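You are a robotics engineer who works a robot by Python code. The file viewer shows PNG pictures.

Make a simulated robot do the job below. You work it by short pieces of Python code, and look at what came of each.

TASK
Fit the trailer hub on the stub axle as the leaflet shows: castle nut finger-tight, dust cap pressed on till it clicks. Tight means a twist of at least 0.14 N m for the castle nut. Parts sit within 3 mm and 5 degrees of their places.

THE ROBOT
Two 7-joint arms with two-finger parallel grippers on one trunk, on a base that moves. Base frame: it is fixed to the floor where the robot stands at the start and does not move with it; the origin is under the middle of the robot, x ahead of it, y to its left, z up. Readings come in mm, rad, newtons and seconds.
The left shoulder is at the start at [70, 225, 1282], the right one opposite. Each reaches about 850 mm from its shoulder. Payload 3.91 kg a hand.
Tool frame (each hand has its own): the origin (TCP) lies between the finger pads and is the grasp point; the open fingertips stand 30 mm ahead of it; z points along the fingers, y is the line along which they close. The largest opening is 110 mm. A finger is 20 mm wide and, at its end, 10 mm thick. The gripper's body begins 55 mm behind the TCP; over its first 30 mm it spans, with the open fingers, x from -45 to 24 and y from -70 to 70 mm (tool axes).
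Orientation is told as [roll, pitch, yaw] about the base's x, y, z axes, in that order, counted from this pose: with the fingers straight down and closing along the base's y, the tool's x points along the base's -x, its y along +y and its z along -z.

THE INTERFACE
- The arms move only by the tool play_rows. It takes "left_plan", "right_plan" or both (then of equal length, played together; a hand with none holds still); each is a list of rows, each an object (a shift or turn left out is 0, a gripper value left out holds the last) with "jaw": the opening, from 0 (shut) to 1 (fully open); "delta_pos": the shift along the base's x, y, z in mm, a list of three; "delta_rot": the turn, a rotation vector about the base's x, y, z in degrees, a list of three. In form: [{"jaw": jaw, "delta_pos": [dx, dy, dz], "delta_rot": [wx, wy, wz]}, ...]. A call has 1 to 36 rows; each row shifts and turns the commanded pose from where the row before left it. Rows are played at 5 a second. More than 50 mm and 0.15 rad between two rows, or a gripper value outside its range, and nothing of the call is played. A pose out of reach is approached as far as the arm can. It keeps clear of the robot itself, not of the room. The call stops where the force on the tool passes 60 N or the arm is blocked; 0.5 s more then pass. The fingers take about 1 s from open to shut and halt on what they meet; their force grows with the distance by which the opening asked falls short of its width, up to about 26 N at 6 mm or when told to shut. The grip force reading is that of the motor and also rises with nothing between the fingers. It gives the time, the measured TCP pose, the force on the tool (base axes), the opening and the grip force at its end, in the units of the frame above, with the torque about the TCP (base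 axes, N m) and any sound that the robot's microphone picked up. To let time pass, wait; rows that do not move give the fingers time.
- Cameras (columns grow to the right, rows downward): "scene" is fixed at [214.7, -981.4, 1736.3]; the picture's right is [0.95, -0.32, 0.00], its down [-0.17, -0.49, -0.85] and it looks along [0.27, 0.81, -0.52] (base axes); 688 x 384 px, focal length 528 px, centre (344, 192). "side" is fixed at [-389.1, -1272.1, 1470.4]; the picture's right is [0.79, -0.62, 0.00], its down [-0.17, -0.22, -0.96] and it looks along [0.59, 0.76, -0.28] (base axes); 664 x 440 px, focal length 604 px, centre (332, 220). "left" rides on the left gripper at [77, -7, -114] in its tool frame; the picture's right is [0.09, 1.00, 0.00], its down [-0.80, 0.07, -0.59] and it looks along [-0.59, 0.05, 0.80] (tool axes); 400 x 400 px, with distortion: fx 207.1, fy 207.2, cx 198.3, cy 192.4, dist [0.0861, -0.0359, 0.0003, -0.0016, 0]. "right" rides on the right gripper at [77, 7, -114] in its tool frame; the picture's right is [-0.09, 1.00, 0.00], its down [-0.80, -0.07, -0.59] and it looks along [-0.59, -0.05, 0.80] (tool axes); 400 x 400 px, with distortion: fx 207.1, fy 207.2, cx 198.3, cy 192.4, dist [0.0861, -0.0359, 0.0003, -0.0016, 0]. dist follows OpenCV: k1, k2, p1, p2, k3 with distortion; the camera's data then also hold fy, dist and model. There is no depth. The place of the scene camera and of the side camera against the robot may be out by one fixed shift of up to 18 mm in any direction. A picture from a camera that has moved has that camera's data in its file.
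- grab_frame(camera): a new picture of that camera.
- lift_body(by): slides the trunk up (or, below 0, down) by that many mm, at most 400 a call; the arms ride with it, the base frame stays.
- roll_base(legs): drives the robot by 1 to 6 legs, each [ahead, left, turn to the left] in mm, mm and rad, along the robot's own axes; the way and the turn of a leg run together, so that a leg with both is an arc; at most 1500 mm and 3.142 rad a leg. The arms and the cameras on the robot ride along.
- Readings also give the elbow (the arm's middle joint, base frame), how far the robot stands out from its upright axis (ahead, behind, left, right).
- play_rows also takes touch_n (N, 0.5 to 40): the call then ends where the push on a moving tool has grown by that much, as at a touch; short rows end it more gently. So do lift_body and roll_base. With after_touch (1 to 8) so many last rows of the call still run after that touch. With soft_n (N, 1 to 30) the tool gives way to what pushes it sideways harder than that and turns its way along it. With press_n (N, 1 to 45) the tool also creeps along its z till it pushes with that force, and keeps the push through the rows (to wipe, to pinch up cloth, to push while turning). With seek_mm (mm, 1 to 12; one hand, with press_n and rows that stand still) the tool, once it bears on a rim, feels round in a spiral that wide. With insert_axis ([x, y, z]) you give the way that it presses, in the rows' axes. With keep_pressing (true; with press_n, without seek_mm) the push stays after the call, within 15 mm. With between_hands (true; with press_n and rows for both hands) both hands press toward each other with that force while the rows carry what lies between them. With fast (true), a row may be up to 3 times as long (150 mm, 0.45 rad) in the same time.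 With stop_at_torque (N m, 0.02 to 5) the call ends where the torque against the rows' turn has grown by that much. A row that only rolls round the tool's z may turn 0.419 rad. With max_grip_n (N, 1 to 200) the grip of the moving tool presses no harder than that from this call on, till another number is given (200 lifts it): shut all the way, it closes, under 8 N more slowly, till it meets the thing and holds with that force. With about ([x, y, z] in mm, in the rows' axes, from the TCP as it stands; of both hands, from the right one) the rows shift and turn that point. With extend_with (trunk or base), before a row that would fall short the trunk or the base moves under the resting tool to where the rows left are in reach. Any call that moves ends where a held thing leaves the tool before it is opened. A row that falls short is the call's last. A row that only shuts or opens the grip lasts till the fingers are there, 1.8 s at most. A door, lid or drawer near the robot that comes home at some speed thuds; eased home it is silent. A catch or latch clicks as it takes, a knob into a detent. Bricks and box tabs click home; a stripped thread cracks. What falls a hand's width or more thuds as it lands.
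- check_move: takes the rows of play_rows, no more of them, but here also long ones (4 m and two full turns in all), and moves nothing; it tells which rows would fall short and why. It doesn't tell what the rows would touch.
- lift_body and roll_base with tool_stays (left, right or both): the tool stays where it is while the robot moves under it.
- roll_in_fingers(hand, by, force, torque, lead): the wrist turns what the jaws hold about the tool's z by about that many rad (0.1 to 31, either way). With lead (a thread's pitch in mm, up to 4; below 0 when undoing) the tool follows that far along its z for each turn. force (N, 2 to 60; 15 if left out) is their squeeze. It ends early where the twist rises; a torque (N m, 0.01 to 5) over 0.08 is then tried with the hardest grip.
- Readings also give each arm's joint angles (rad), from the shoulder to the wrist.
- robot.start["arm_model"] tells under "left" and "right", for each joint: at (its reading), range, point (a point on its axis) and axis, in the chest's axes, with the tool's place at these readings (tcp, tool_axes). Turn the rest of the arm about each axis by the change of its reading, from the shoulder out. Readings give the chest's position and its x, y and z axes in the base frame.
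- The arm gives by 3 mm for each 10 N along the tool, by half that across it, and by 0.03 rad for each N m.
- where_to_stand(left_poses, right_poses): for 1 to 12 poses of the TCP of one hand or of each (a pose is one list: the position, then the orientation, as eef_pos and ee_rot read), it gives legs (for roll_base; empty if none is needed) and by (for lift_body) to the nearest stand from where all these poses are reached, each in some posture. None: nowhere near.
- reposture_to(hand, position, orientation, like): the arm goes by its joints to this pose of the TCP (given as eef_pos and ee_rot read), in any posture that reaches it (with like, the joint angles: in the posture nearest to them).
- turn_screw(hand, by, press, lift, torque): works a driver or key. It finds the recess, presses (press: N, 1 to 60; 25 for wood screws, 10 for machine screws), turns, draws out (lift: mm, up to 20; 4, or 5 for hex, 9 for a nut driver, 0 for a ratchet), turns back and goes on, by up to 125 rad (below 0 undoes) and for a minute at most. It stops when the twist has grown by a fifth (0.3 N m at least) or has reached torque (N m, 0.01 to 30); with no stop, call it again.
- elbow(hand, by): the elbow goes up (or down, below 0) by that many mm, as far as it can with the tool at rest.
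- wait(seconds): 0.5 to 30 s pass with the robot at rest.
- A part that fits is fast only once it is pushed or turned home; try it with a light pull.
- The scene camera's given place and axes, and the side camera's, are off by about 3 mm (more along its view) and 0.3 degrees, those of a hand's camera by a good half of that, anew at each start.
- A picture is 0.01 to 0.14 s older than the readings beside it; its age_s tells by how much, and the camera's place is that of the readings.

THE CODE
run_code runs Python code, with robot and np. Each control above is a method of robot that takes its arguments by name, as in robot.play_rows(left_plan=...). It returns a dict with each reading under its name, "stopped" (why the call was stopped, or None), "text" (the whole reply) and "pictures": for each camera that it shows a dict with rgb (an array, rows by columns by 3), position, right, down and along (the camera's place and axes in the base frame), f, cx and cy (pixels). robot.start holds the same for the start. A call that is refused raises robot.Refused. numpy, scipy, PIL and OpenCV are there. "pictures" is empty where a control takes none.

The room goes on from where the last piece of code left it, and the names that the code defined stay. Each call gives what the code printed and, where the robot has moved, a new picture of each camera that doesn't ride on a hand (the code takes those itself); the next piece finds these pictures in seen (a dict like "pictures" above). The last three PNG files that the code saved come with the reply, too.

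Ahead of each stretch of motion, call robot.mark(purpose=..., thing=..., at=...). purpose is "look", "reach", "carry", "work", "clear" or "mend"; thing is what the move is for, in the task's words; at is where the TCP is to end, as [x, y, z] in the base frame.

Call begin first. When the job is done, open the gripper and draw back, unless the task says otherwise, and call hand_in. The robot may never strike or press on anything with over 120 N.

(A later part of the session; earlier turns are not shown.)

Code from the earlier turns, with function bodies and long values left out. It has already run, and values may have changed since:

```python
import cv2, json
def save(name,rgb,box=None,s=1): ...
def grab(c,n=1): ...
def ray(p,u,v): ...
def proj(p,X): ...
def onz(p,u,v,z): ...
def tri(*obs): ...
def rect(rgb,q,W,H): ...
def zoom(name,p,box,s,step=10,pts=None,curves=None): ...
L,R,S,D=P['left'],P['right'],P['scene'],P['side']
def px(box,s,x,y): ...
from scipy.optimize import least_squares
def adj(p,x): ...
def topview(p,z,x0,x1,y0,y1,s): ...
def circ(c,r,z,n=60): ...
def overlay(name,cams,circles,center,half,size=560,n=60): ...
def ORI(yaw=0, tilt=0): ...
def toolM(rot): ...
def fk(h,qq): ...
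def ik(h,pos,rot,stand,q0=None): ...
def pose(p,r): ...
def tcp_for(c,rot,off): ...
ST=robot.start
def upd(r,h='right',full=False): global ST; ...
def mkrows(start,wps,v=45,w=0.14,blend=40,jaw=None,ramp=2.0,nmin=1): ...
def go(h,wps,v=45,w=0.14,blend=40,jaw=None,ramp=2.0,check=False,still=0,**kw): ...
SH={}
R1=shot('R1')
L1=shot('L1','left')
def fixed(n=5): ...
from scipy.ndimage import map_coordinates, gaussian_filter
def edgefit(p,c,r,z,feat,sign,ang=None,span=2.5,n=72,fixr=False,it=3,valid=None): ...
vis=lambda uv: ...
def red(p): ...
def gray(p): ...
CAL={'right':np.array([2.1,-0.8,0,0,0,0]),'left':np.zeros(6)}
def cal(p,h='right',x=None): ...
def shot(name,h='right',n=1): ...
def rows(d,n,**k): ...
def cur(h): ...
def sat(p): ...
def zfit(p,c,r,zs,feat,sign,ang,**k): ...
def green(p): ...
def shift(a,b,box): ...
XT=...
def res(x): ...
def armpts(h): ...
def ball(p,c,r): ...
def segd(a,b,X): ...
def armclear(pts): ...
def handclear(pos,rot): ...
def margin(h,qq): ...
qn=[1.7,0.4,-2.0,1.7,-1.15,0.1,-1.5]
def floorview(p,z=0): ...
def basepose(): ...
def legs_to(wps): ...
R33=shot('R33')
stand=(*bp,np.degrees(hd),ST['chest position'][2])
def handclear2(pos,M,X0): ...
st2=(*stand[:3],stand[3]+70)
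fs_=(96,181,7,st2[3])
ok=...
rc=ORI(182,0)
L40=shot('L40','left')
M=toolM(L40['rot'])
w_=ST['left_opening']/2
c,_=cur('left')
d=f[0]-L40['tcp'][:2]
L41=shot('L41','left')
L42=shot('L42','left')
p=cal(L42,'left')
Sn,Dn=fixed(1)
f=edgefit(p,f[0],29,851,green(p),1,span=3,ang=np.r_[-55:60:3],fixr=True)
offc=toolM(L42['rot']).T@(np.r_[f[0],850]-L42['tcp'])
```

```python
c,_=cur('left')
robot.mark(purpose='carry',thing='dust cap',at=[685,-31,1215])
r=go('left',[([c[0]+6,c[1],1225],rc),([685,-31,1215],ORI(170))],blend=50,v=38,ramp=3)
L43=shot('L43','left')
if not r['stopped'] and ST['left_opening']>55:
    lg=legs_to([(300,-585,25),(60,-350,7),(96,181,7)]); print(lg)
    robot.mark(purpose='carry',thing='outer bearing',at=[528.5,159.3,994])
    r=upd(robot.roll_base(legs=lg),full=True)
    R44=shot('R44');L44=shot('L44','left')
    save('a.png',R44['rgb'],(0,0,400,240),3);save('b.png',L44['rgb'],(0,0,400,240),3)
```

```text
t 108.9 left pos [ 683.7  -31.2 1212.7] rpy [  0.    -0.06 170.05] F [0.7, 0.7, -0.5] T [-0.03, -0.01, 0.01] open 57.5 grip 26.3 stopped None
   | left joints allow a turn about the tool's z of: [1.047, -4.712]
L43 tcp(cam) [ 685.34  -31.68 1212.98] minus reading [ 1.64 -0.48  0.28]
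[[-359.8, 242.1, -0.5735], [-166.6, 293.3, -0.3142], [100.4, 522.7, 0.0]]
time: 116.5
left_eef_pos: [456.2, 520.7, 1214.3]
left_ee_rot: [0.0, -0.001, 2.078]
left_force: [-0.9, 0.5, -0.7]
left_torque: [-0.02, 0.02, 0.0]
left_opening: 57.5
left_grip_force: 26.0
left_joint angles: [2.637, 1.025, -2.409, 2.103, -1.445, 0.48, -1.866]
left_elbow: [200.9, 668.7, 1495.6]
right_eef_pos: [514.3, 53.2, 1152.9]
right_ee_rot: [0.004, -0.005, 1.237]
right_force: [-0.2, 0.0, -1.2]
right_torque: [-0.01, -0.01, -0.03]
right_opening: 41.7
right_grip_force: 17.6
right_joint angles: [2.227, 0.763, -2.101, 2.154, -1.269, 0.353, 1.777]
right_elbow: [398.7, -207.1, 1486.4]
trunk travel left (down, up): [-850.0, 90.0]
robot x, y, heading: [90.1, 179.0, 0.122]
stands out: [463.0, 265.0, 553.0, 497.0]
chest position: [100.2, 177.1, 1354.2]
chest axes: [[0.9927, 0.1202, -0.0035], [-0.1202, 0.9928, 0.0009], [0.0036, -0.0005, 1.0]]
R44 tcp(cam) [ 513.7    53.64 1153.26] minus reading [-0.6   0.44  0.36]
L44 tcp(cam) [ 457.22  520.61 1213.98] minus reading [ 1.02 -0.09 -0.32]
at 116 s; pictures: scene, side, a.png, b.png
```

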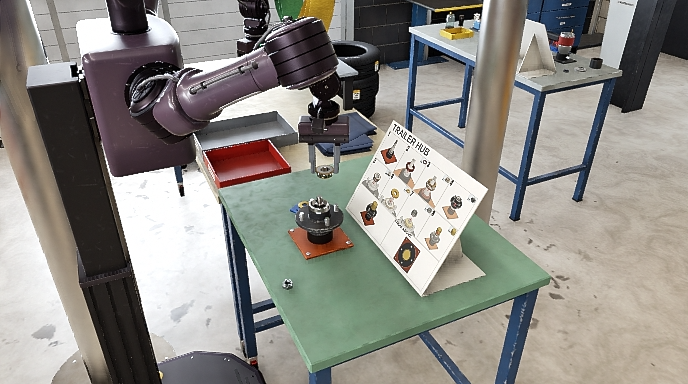

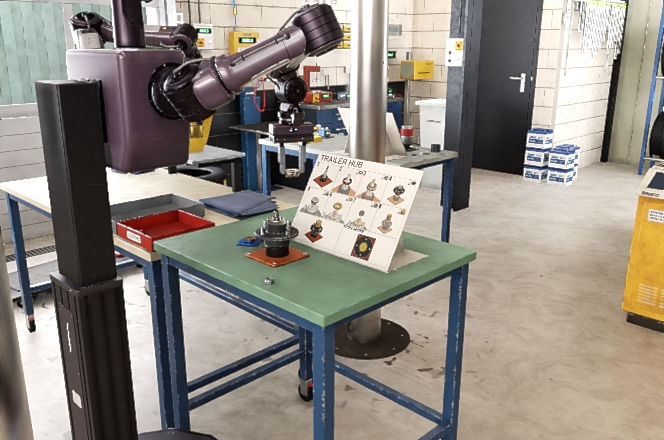

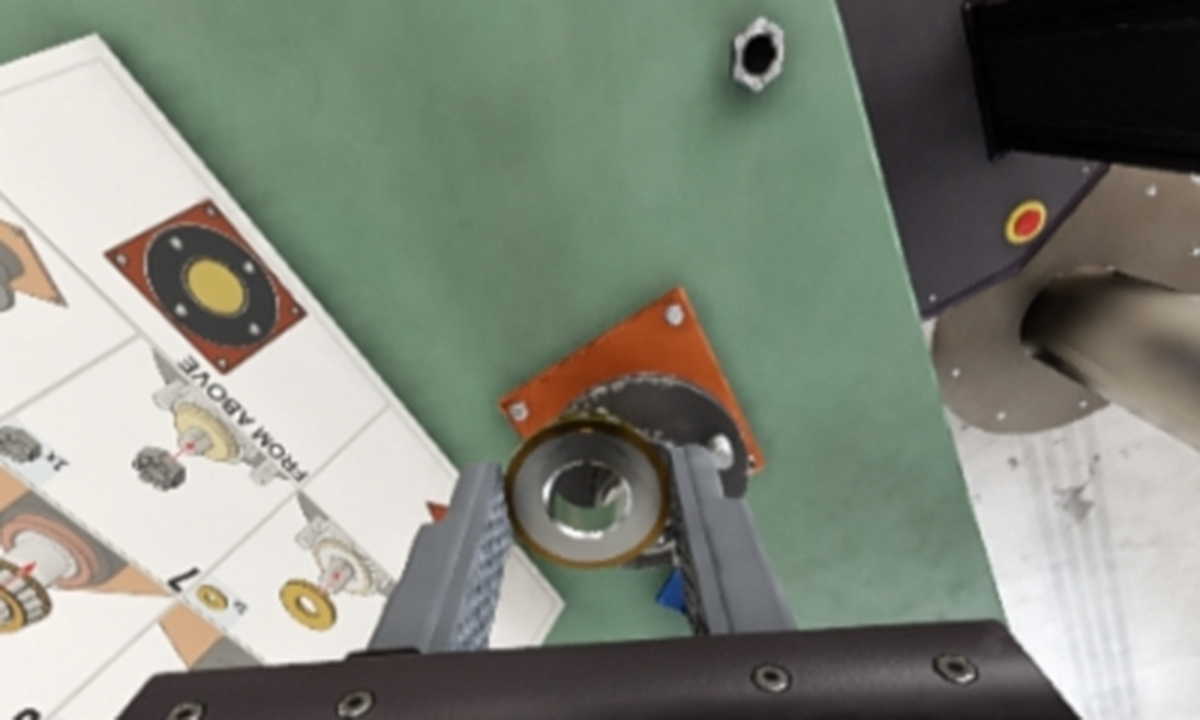

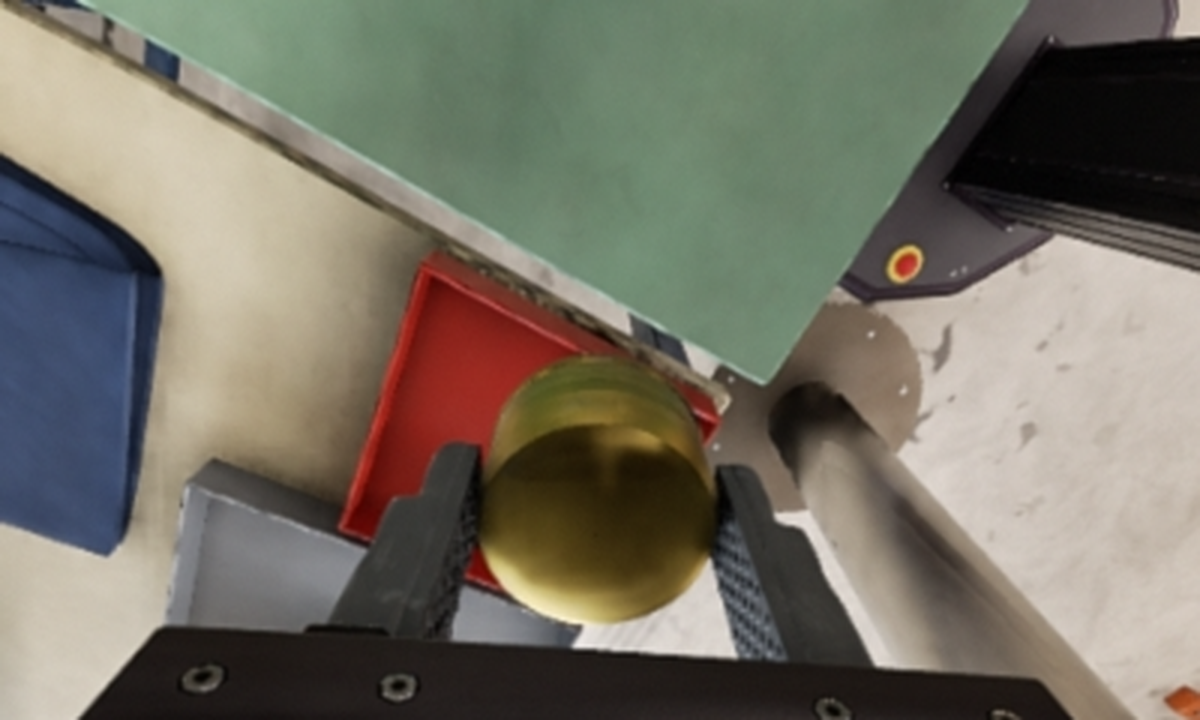

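```python
p=cal(R44); b=[onz(p,*px((0,0),3,*u),861) for u in [(675,315),(519,411)]]; print(b,XT['bolt_nr'],XT['bolt_fr'])
A=(528.5,159.3); r4=ORI(55,0)
if np.linalg.norm(b[0]-XT['bolt_nr'])<5:
    r=go('right',[([*A,1075],r4),([*A,1037],r4)],blend=25,v=28,ramp=2)
R45=shot('R45'); p=cal(R45); zb=R45['tcp'][2]-24.8
f=edgefit(p,R45['tcp'],18.7,zb,sat(p),1,span=2.5); print('bearing',f,toolM(R45['rot']).T@(np.r_[f[0],zb]-R45['tcp']))
Sn,Dn=fixed(1)
overlay('a.png',[p],[(f[0],18.7,zb),(f[0],6.3,989),(f[0],25.5,963),(f[0],64.6,925.6)],[*A,985],70,n=40,size=1000)
overlay('b.png',[Sn,Dn],[],[*A,985],60,n=20)
```

```text
[array([477.78,  95.28, 861.  ]), array([594.01, 109.02, 861.  ])] (477.5, 94, 861) (594, 108.3, 861)
t 119.2 right pos [ 529.4  158.9 1037.9] rpy [-0.4  -0.06 54.89] F [0.0, -0.3, -0.4] T [0.03, 0.02, -0.03] open 41.7 grip 17.9 stopped None
   | right joints allow a turn about the tool's z of: [0.873, -5.411]
R45 tcp(cam) [ 529.43  159.4  1036.33] minus reading [ 0.03  0.5  -1.57]
bearing (array([529.43, 159.32]), 18.59, 0.1, 72) [ 0.09  0.13 24.8 ]
at 119 s; pictures: scene, side, a.png, b.png
```

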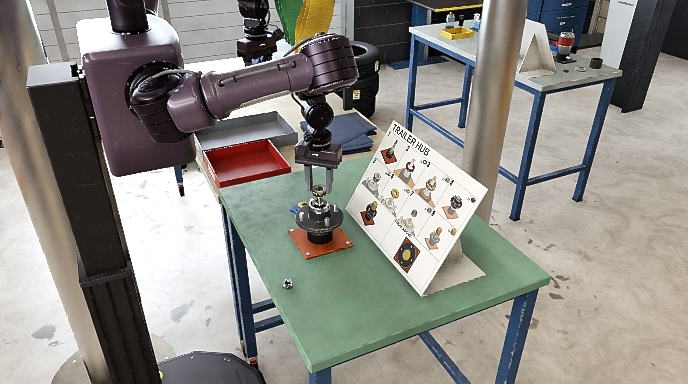

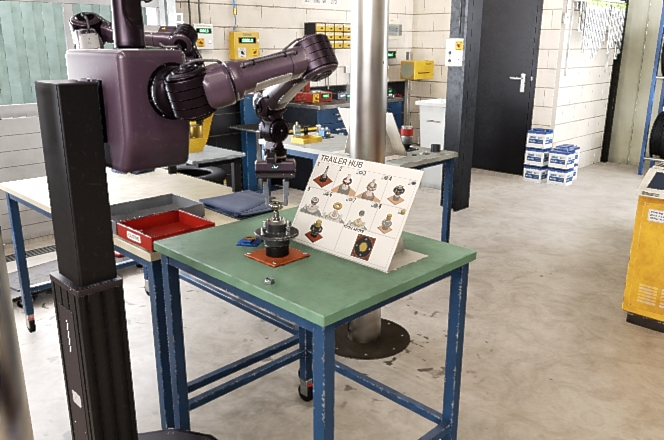

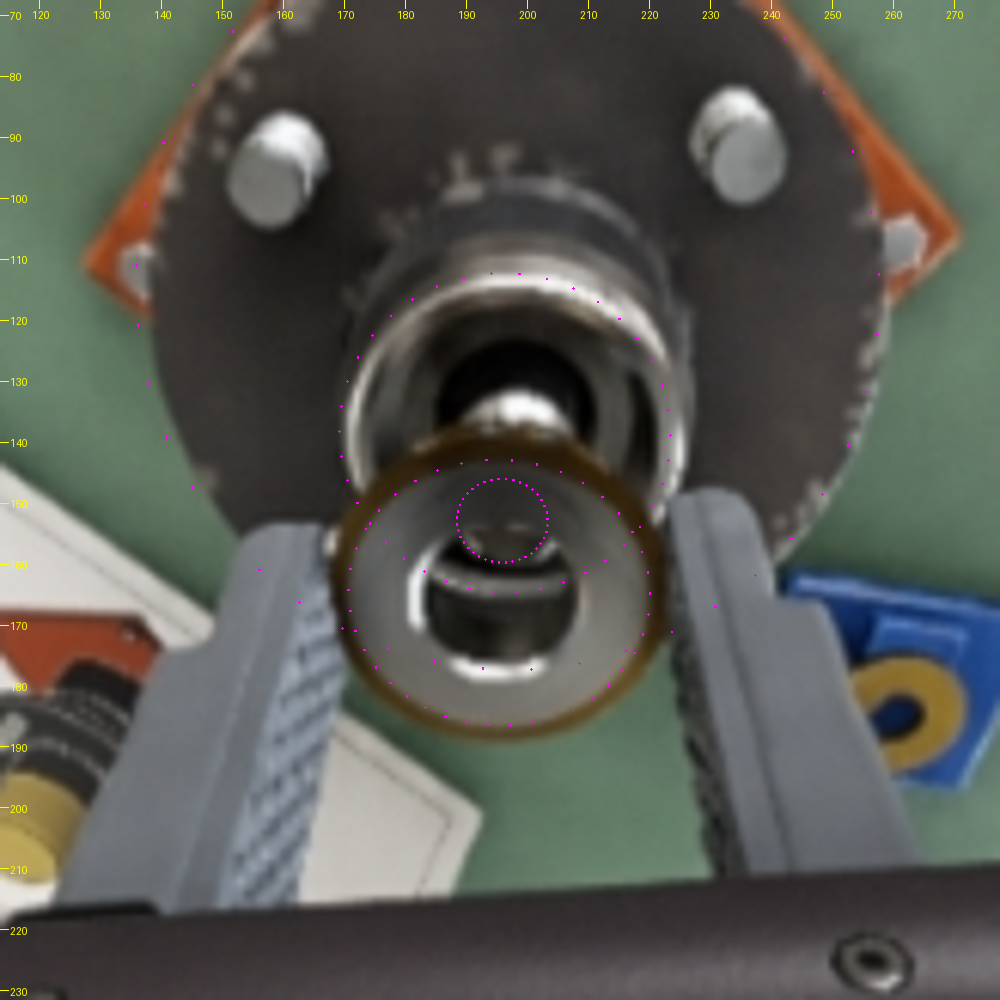

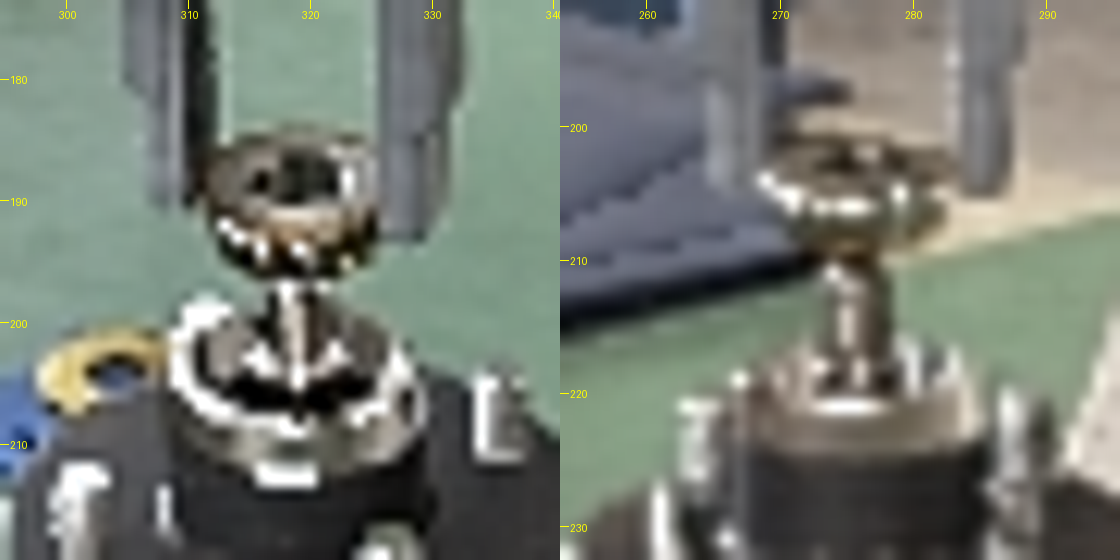

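```python
r=upd(robot.play_rows(right_plan=rows([-0.6,0.45,-2],2)+rows([0,0,-3.6],6),touch_n=4))
R46=shot('R46'); p=cal(R46); zb=R46['tcp'][2]-24.8
f=edgefit(p,R46['tcp'],18.7,zb,sat(p),1,span=2.5); print('bearing',f,toolM(R46['rot']).T@(np.r_[f[0],zb]-R46['tcp']))
overlay('a.png',[p],[(f[0],18.7,zb),(f[0],6.3,989),(f[0],25.5,963)],[*A,985],35,n=40,size=1000)
```

```text
t 121.2 right pos [ 528.6  160.2 1013.3] rpy [-0.46  0.   54.95] F [0.4, -0.5, -0.7] T [0.02, 0.02, -0.02] open 41.7 grip 18.4 stopped None
   | right joints allow a turn about the tool's z of: [0.873, -5.411]
R46 tcp(cam) [ 528.    159.09 1011.76] minus reading [-0.6  -1.11 -1.54]
bearing (array([527.66, 158.6 ]), 18.61, 0.1, 72) [ 0.59  0.2  24.8 ]
at 121 s; pictures: scene, side, a.png
```

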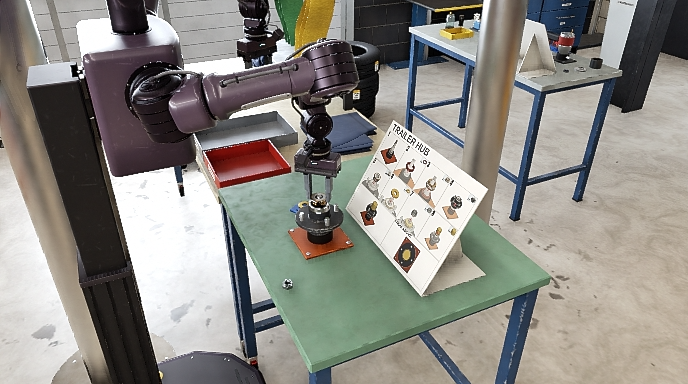

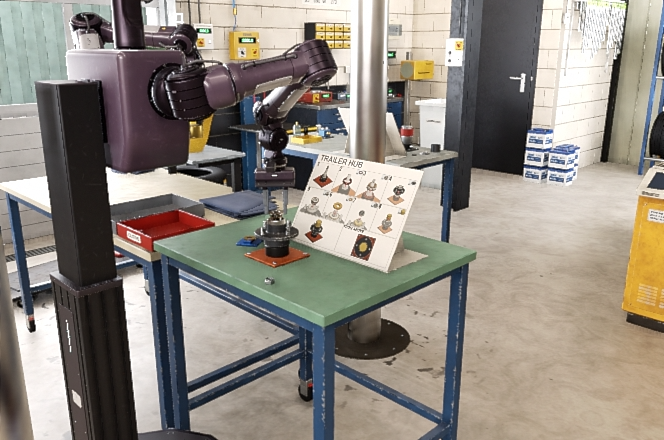

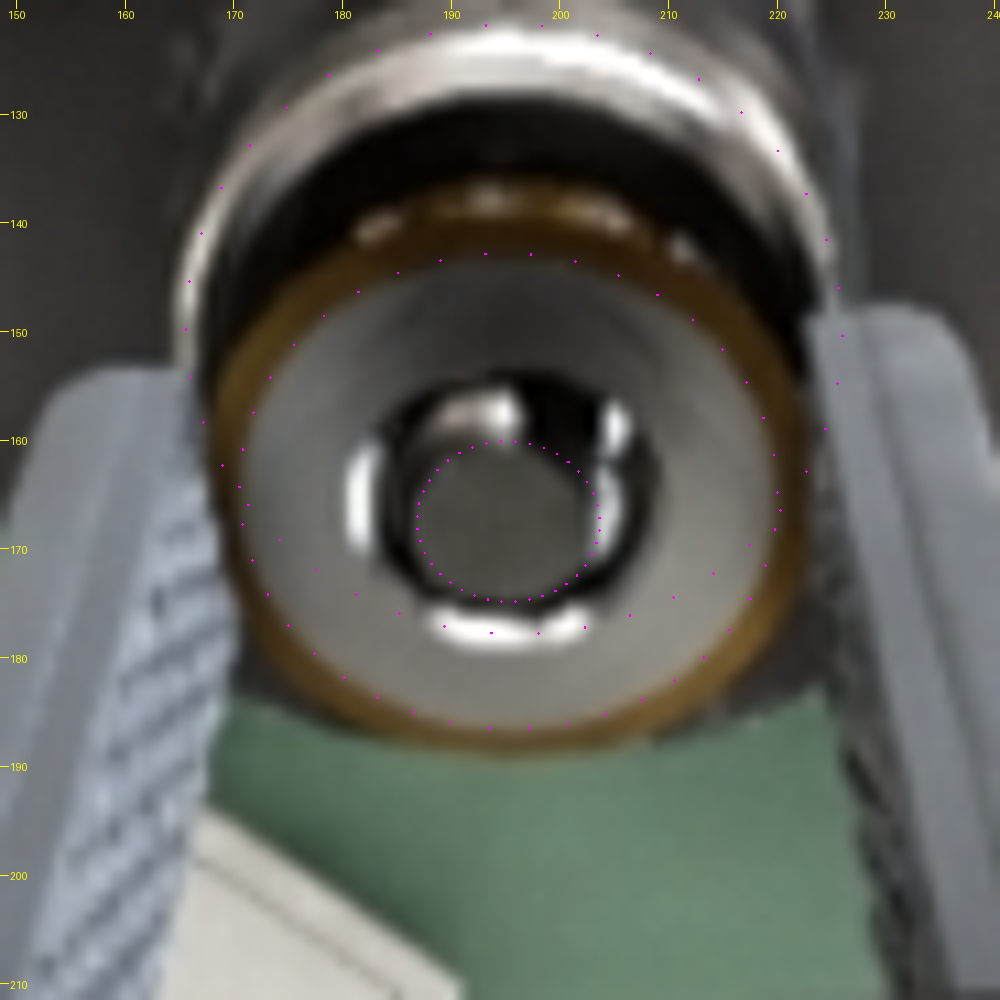

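```python
r=upd(robot.play_rows(right_plan=rows([0.25,-0.17,-2],1)+rows([0,0,-1.5],16),touch_n=7))
R47=shot('R47'); p=cal(R47); zb=R47['tcp'][2]-24.8
f=edgefit(p,R47['tcp'],18.7,zb,sat(p),1,span=2.5,ang=np.r_[100:370:3]); print('bearing',f,zb,toolM(R47['rot']).T@(np.r_[f[0],zb]-R47['tcp']))
Sn,Dn=fixed(1)
overlay('a.png',[p,Sn,Dn],[],[*A,970],45,n=20)
```

```text
t 124.2 right pos [529.2 160.1 997.7] rpy [-0.34  0.11 54.95] F [0.0, 0.3, -0.6] T [-0.03, -0.01, -0.01] open 41.7 grip 17.9 stopped stopped in row 12 (right hand): the force on the tool changed by as much as was asked; the commanded pose now lies on the row's line, as far along as the tool got
   | right joints allow a turn about the tool's z of: [0.873, -5.411]
   | stopped in row 12 (right hand): the force on the tool changed by as much as was asked; the commanded pose now lies on the row's line, as far along as the tool got
R47 tcp(cam) [528.08 160.43 997.99] minus reading [-1.12  0.33  0.29]
bearing (array([528.5 , 160.42]), 18.63, 0.2, 88) 973.1902797563316 [-0.28 -0.2  24.8 ]
at 124 s; pictures: scene, side, a.png
```

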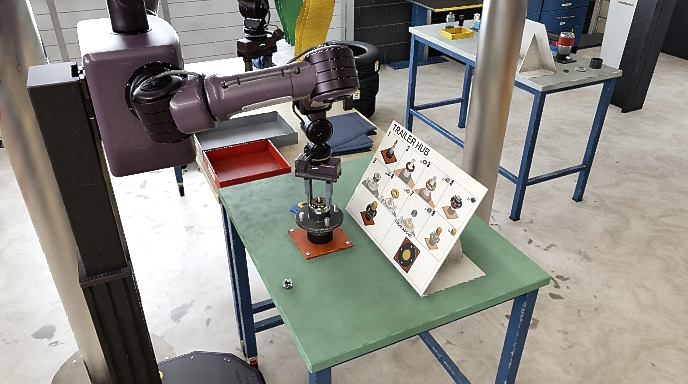

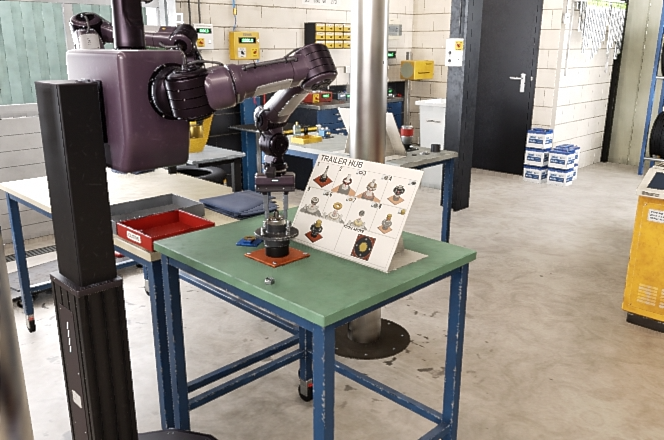

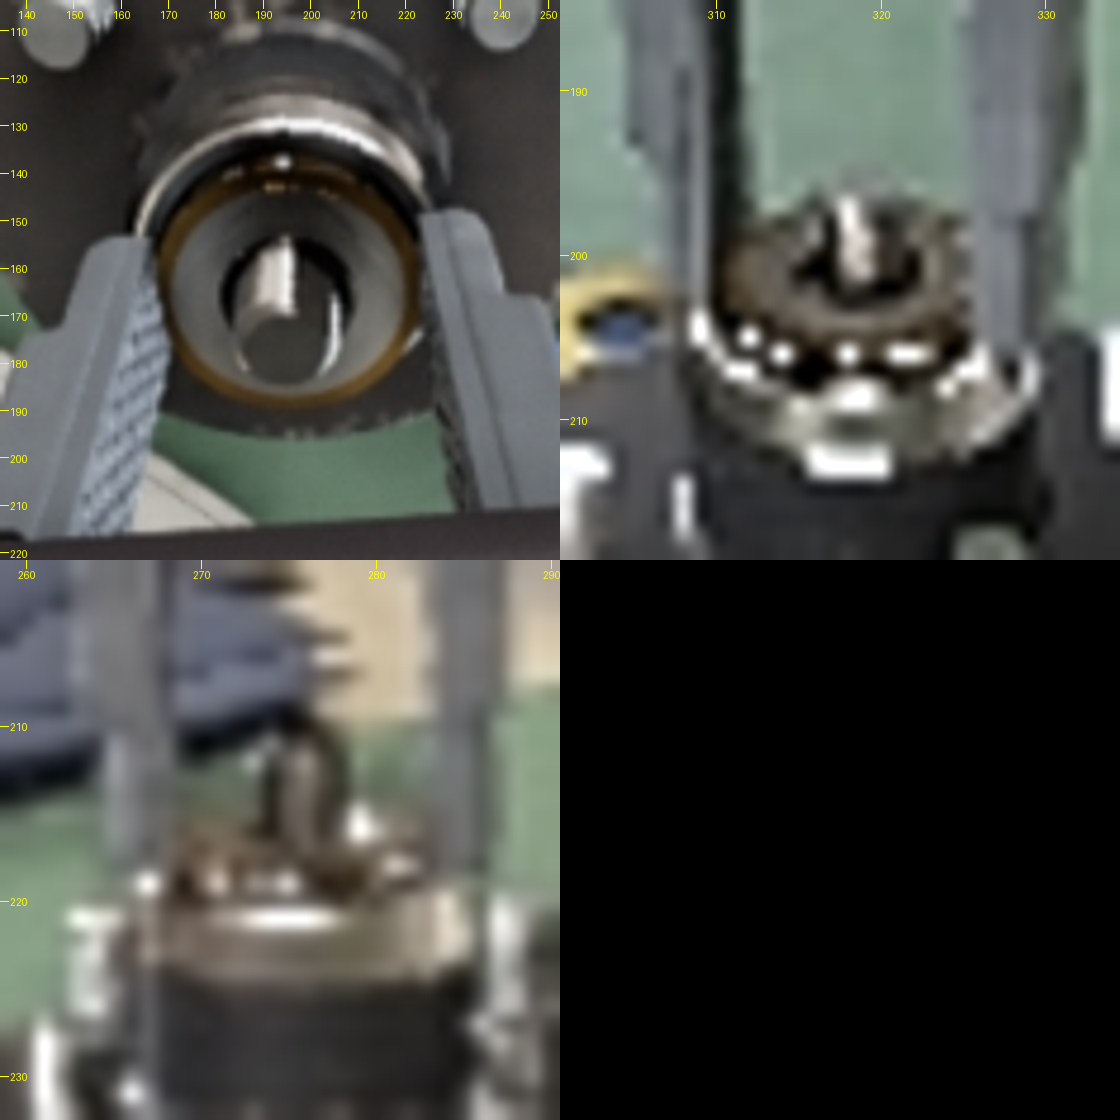

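```python
robot.mark(purpose='clear',thing='outer bearing',at=[528.6,160.2,998.5])
r=upd(robot.play_rows(right_plan=[{'delta_pos':[0,0,0.7]},{'jaw':60/110}]))
R48=shot('R48'); p=cal(R48)
print(zfit(p,f[0]+(R48['tcp']-R47['tcp'])[:2],18.63,np.arange(960,976,.2),sat(p),1,np.r_[100:370:3]))
Sn,Dn=fixed(1)
overlay('a.png',[p,Sn,Dn],[],[*A,970],45,n=20)
```

```text
t 125.2 right pos [527.2 159.7 999.2] rpy [-0.34  0.11 54.95] F [0.0, 0.1, 1.2] T [0.0, -0.04, -0.04] open 59.6 grip 0.1 stopped None
   | right joints allow a turn about the tool's z of: [0.873, -5.411]
R48 tcp(cam) [526.68 160.43 997.69] minus reading [-0.52  0.73 -1.51]
(np.float64(13.365600080076838), np.float64(970.2000000000023))
at 125 s; pictures: scene, side, a.png
```

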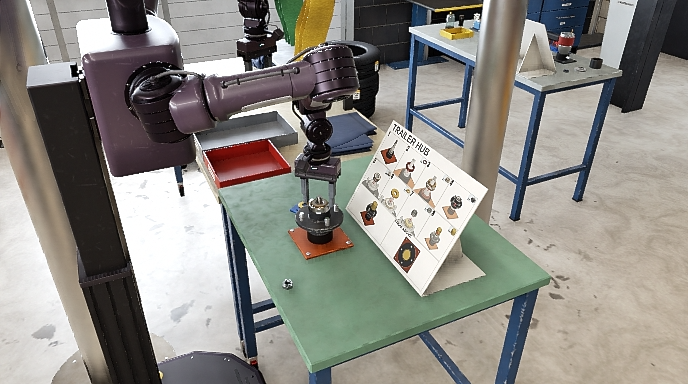

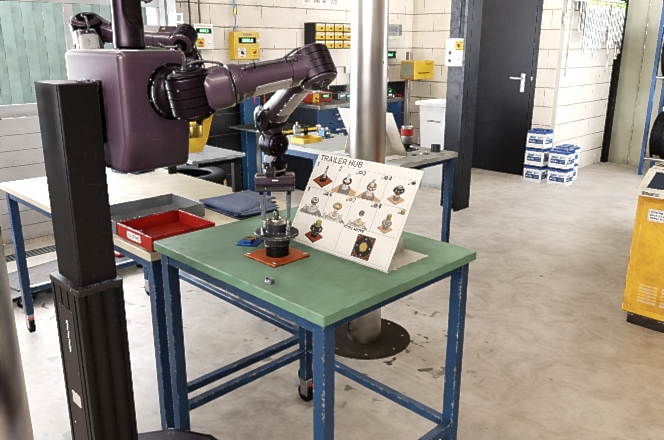

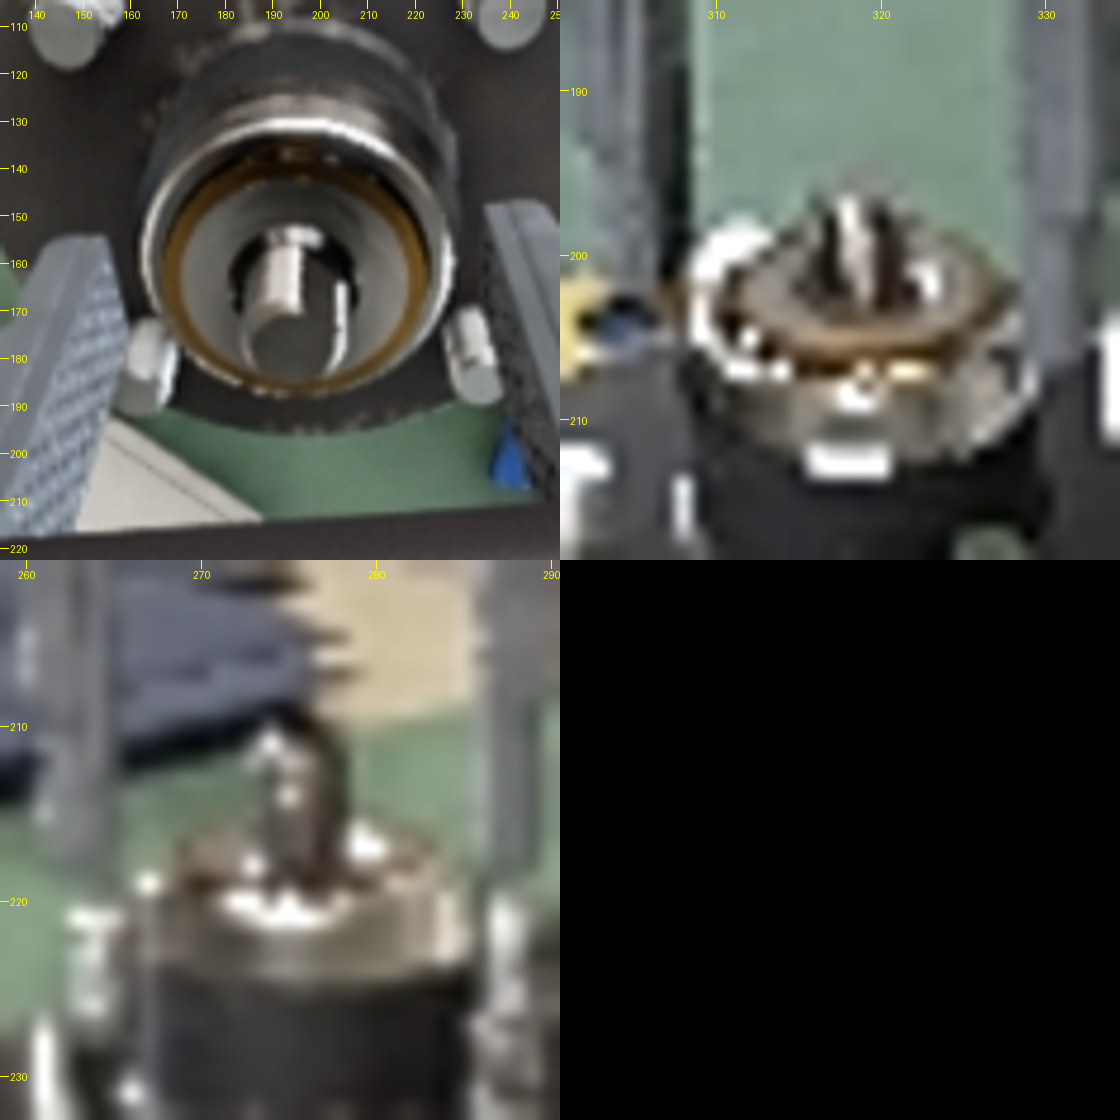

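```python
obs=[]
for q in [cal(R1),cal(R33),cal(L,'left'),cal(L1,'left'),cal(R)]:
    f_=edgefit(q,(526,313),18.5,869,sat(q),-1,span=6); obs.append((q,*proj(q,[*f_[0],869])[0])); print(f_)
Wp,e=tri(*obs); print(Wp,e)
rw=ORI(39,0); c,_=cur('right')
robot.mark(purpose='reach',thing='washer',at=[Wp[0],Wp[1],895])
r=go('right',[([c[0],c[1],1050],r4),([Wp[0],Wp[1],1020],rw),([Wp[0],Wp[1],909],rw)],blend=[20,35],v=35,jaw=56)
R49=shot('R49'); p=cal(R49); Sn,Dn=fixed(1)
f=edgefit(p,Wp,18.5,Wp[2],sat(p),-1,span=5); print(f,toolM(R49['rot']).T@(np.r_[f[0],Wp[2]]-R49['tcp']))
overlay('a.png',[p],[(f[0],f[1],Wp[2])],Wp,60,n=24,size=900); overlay('b.png',[Sn,Dn],[],Wp,60,n=24)
```

```text
(array([525.53, 312.13]), 18.92, 0.22, 72)
(array([525.5 , 312.28]), 19.01, 0.23, 72)
(array([525.08, 313.12]), 18.75, 0.23, 72)
(array([528.03, 312.13]), 19.13, 0.19, 72)
(array([523.8 , 311.48]), 18.95, 0.28, 72)
[525.87 312.67 868.24] [0.2, 0.3, 0.7, 2.3, 1.5]
t 127.9 right pos [527.3 312.3 909.5] rpy [-0.11 -0.06 39.25] F [0.3, 1.2, 0.2] T [0.04, 0.02, 0.0] open 55.6 grip 0.1 stopped None
   | right joints allow a turn about the tool's z of: [0.873, -1.745]
R49 tcp(cam) [526.39 312.89 909.29] minus reading [-0.91  0.59 -0.21]
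(array([525.27, 315.4 ]), 18.86, 0.2, 72) [-0.67  2.73 41.05]
at 128 s; pictures: scene, side, a.png, b.png
```

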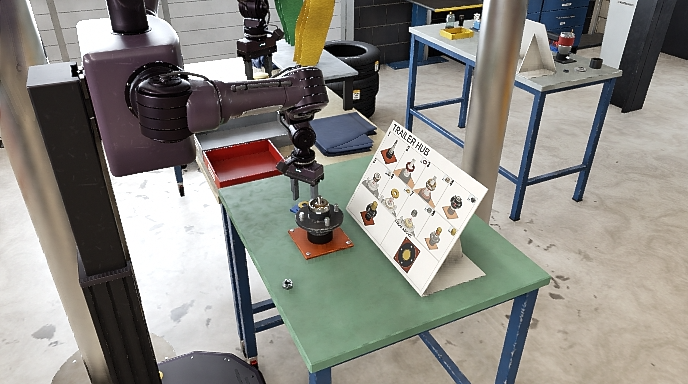

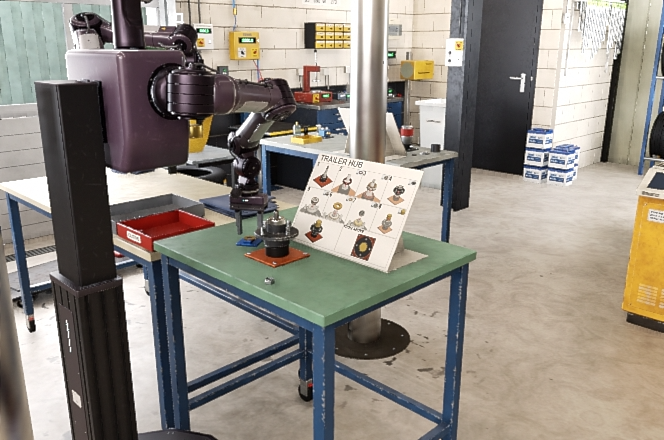

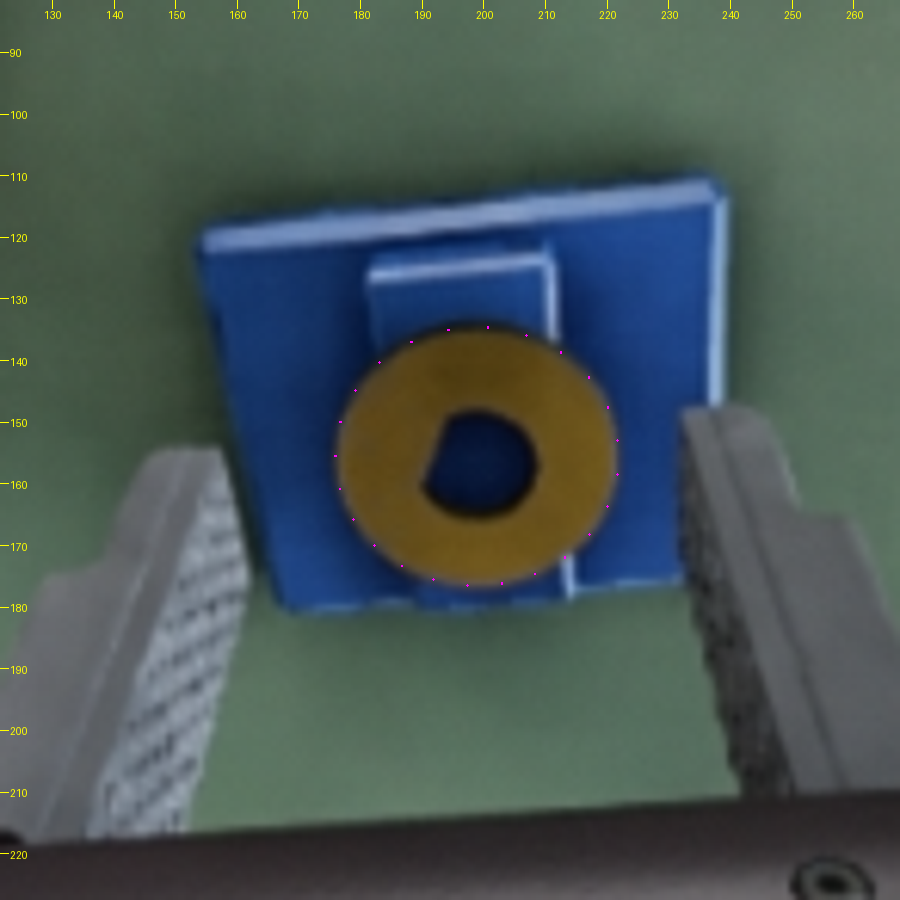

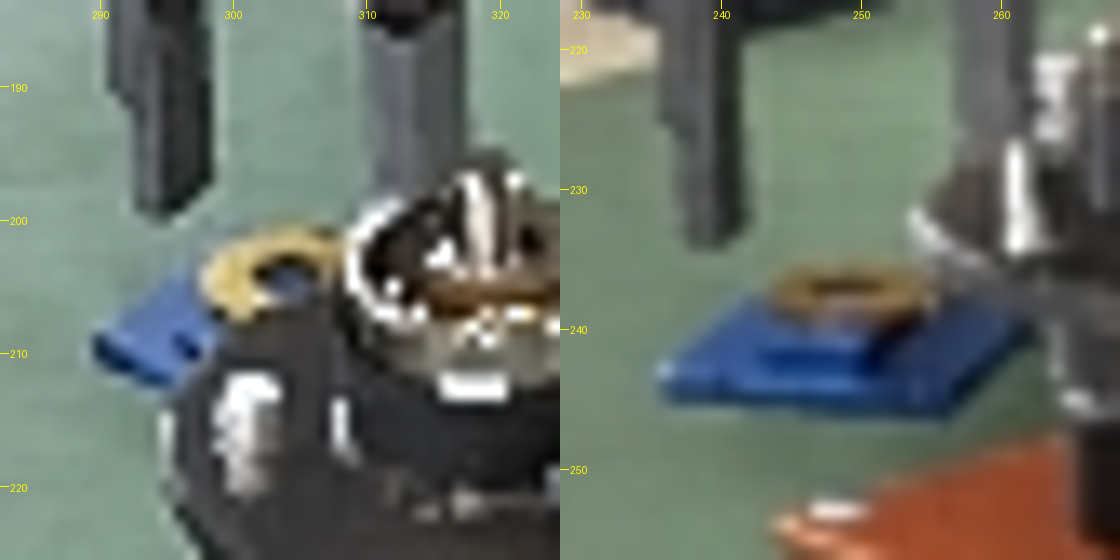

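```python
def plan(p,c,z,half,s):
    xs=c[0]+np.arange(-half,half,1/s); ys=c[1]+np.arange(half,-half,-1/s); Xg,Yg=np.meshgrid(xs,ys)
    uv=proj(p,np.stack([Xg.ravel(),Yg.ravel(),np.full(Xg.size,z)],-1)).reshape(*Xg.shape,2).astype(np.float32)
    return cv2.remap(np.asarray(p['rgb']),uv[...,0],uv[...,1],cv2.INTER_CUBIC)   # x right, y up
ims=[]
for n_ in ['R7','R8','R10','R29','R46']:
    q=cal(SH[n_]); ims.append(plan(q,(528.6,159.5),987.5,13,15))
ims.append(plan(cal(R49),f[0],Wp[2],13,15))
save('a.png',np.vstack([np.hstack(ims[:3]),np.hstack(ims[3:])]))
save('b.png',np.hstack([plan(cal(SH[n_]),(528.6,159.5),987.5,20,12) for n_ in ['R20','R48']]))
```

```text
at 128 s; pictures: a.png, b.png
```

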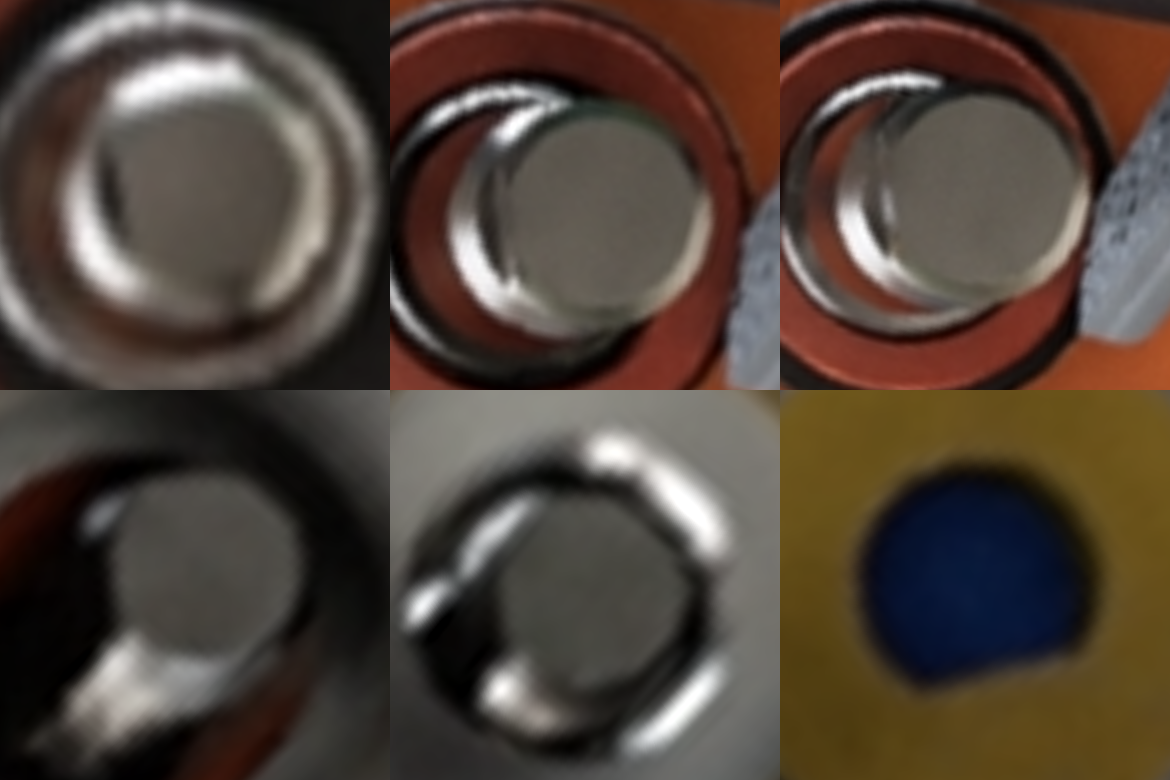

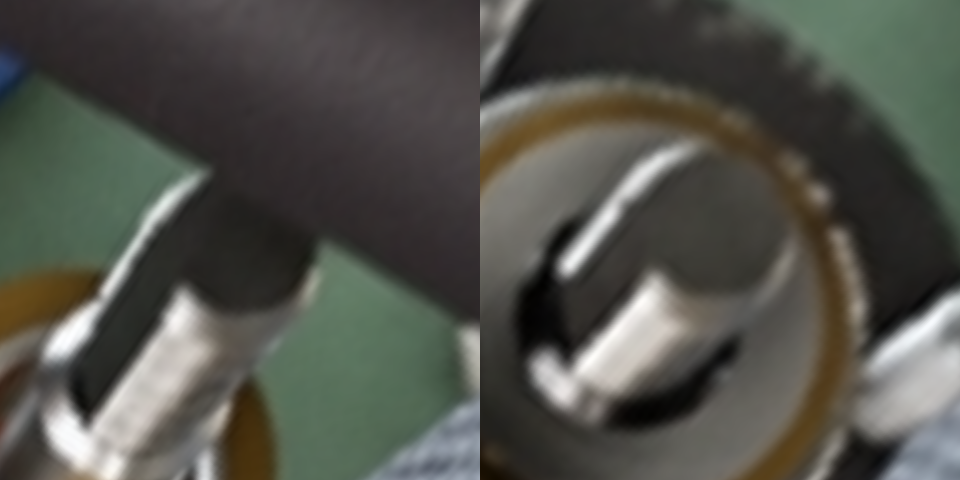

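```python
c,_=cur('right'); d=f[0]-R49['tcp'][:2]
go('right',[(c+[*d,-6],rw),([c[0]+d[0],c[1]+d[1],892.5],rw)],v=9,ramp=1)
R50=shot('R50'); p=cal(R50); f=edgefit(p,f[0],18.9,868.5,sat(p),-1,span=3); print(f,toolM(R50['rot']).T@(np.r_[f[0],868.5]-R50['tcp']))
upd(robot.play_rows(right_plan=[{'jaw':0}],max_grip_n=15))
R51=shot('R51'); p=cal(R51); f=edgefit(p,f[0],18.9,868.5,sat(p),-1,span=3,ang=np.r_[-25:104:3,155:284:3]); offw=toolM(R51['rot']).T@(np.r_[f[0],868.5]-R51['tcp']); print(f,offw)
def dfit(p,c,z,feat):
    E=[]
    for a in np.radians(np.arange(0,360,4)):
        rr=np.linspace(4,11,141); X=np.stack([c[0]+rr*np.cos(a),c[1]+rr*np.sin(a),np.full(141,z)],-1); uv=proj(p,X)
        v=map_coordinates(feat,[uv[:,1],uv[:,0]],order=3); top=v[-20:].mean(); i=np.where(v<0.5*top)[0]
        if len(i): E.append(X[i[-1],:2])
    E=np.array(E); a0=np.arctan2(*(E-c)[np.linalg.norm(E-c,axis=1).argmin()][::-1])
    g=lambda x:np.maximum(np.linalg.norm(E-x[:2],axis=1)-x[2],(E-x[:2])@[np.cos(x[4]),np.sin(x[4])]-x[3])
    s=least_squares(g,[*c,8.3,6.3,a0],loss='soft_l1',f_scale=.15); return s.x[:2],s.x[2].round(2),s.x[3].round(2),np.degrees(s.x[4]).round(1)%360,np.median(abs(s.fun)).round(2)
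for n_ in ['R49','R50','R51']:
    q=cal(SH[n_]); cc=edgefit(q,f[0],18.9,868.5,sat(q),-1,span=4)[0]; print(n_,cc,dfit(q,cc,868.5,q['rgb'][...,0].astype(float)))
Sn,Dn=fixed(1)
overlay('a.png',[cal(R50),p,Sn,Dn],[(f[0],f[1],868.5)],Wp,45,n=24)
ims=[]
for n_ in ['R8','R9','R10','R11']:
    im=plan(cal(SH[n_]),(528.6,159.5),987.5,12,20); ims.append((255*(im/255.)**0.7).astype(np.uint8))
save('b.png',np.vstack([np.hstack(ims[:2]),np.hstack(ims[2:])]))
```

```text
t 129.0 right pos [526.3 314.2 892.3] rpy [-0.06 -0.06 38.67] F [-0.9, 0.4, 0.3] T [0.01, 0.01, 0.01] open 55.6 grip 0.1 stopped None
   | right joints allow a turn about the tool's z of: [1.396, -1.571]
R50 tcp(cam) [525.45 314.33 891.78] minus reading [-0.85  0.13 -0.52]
(array([524.4 , 314.41]), 18.77, 0.12, 72) [ 0.8   0.74 23.28]
t 130.9 right pos [525.4 314.4 891.5] rpy [ 0.11  0.06 38.79] F [-0.8, 0.6, -0.7] T [0.02, -0.01, 0.0] open 37.3 grip 15.2 stopped None
   | left_mean force: [-0.27, -0.13, -0.6]
   | right_mean force: [0.06, 0.2, 0.12]
   | right joints allow a turn about the tool's z of: [1.396, -1.571]
R51 tcp(cam) [525.17 314.89 892.51] minus reading [-0.23  0.49  1.01]
(array([524.59, 314.37]), 18.91, 0.13, 86) [ 0.75 -0.09 24.01]
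R49 [525.14 315.32] (array([525.31, 315.48]), np.float64(7.93), np.float64(5.91), np.float64(284.5), np.float64(0.04))
R50 [524.39 314.43] (array([524.56, 314.67]), np.float64(7.87), np.float64(6.06), np.float64(285.1), np.float64(0.03))
R51 [524.64 314.41] (array([524.84, 314.63]), np.float64(7.93), np.float64(5.98), np.float64(284.8), np.float64(0.04))
at 131 s; pictures: scene, side, a.png, b.png
```

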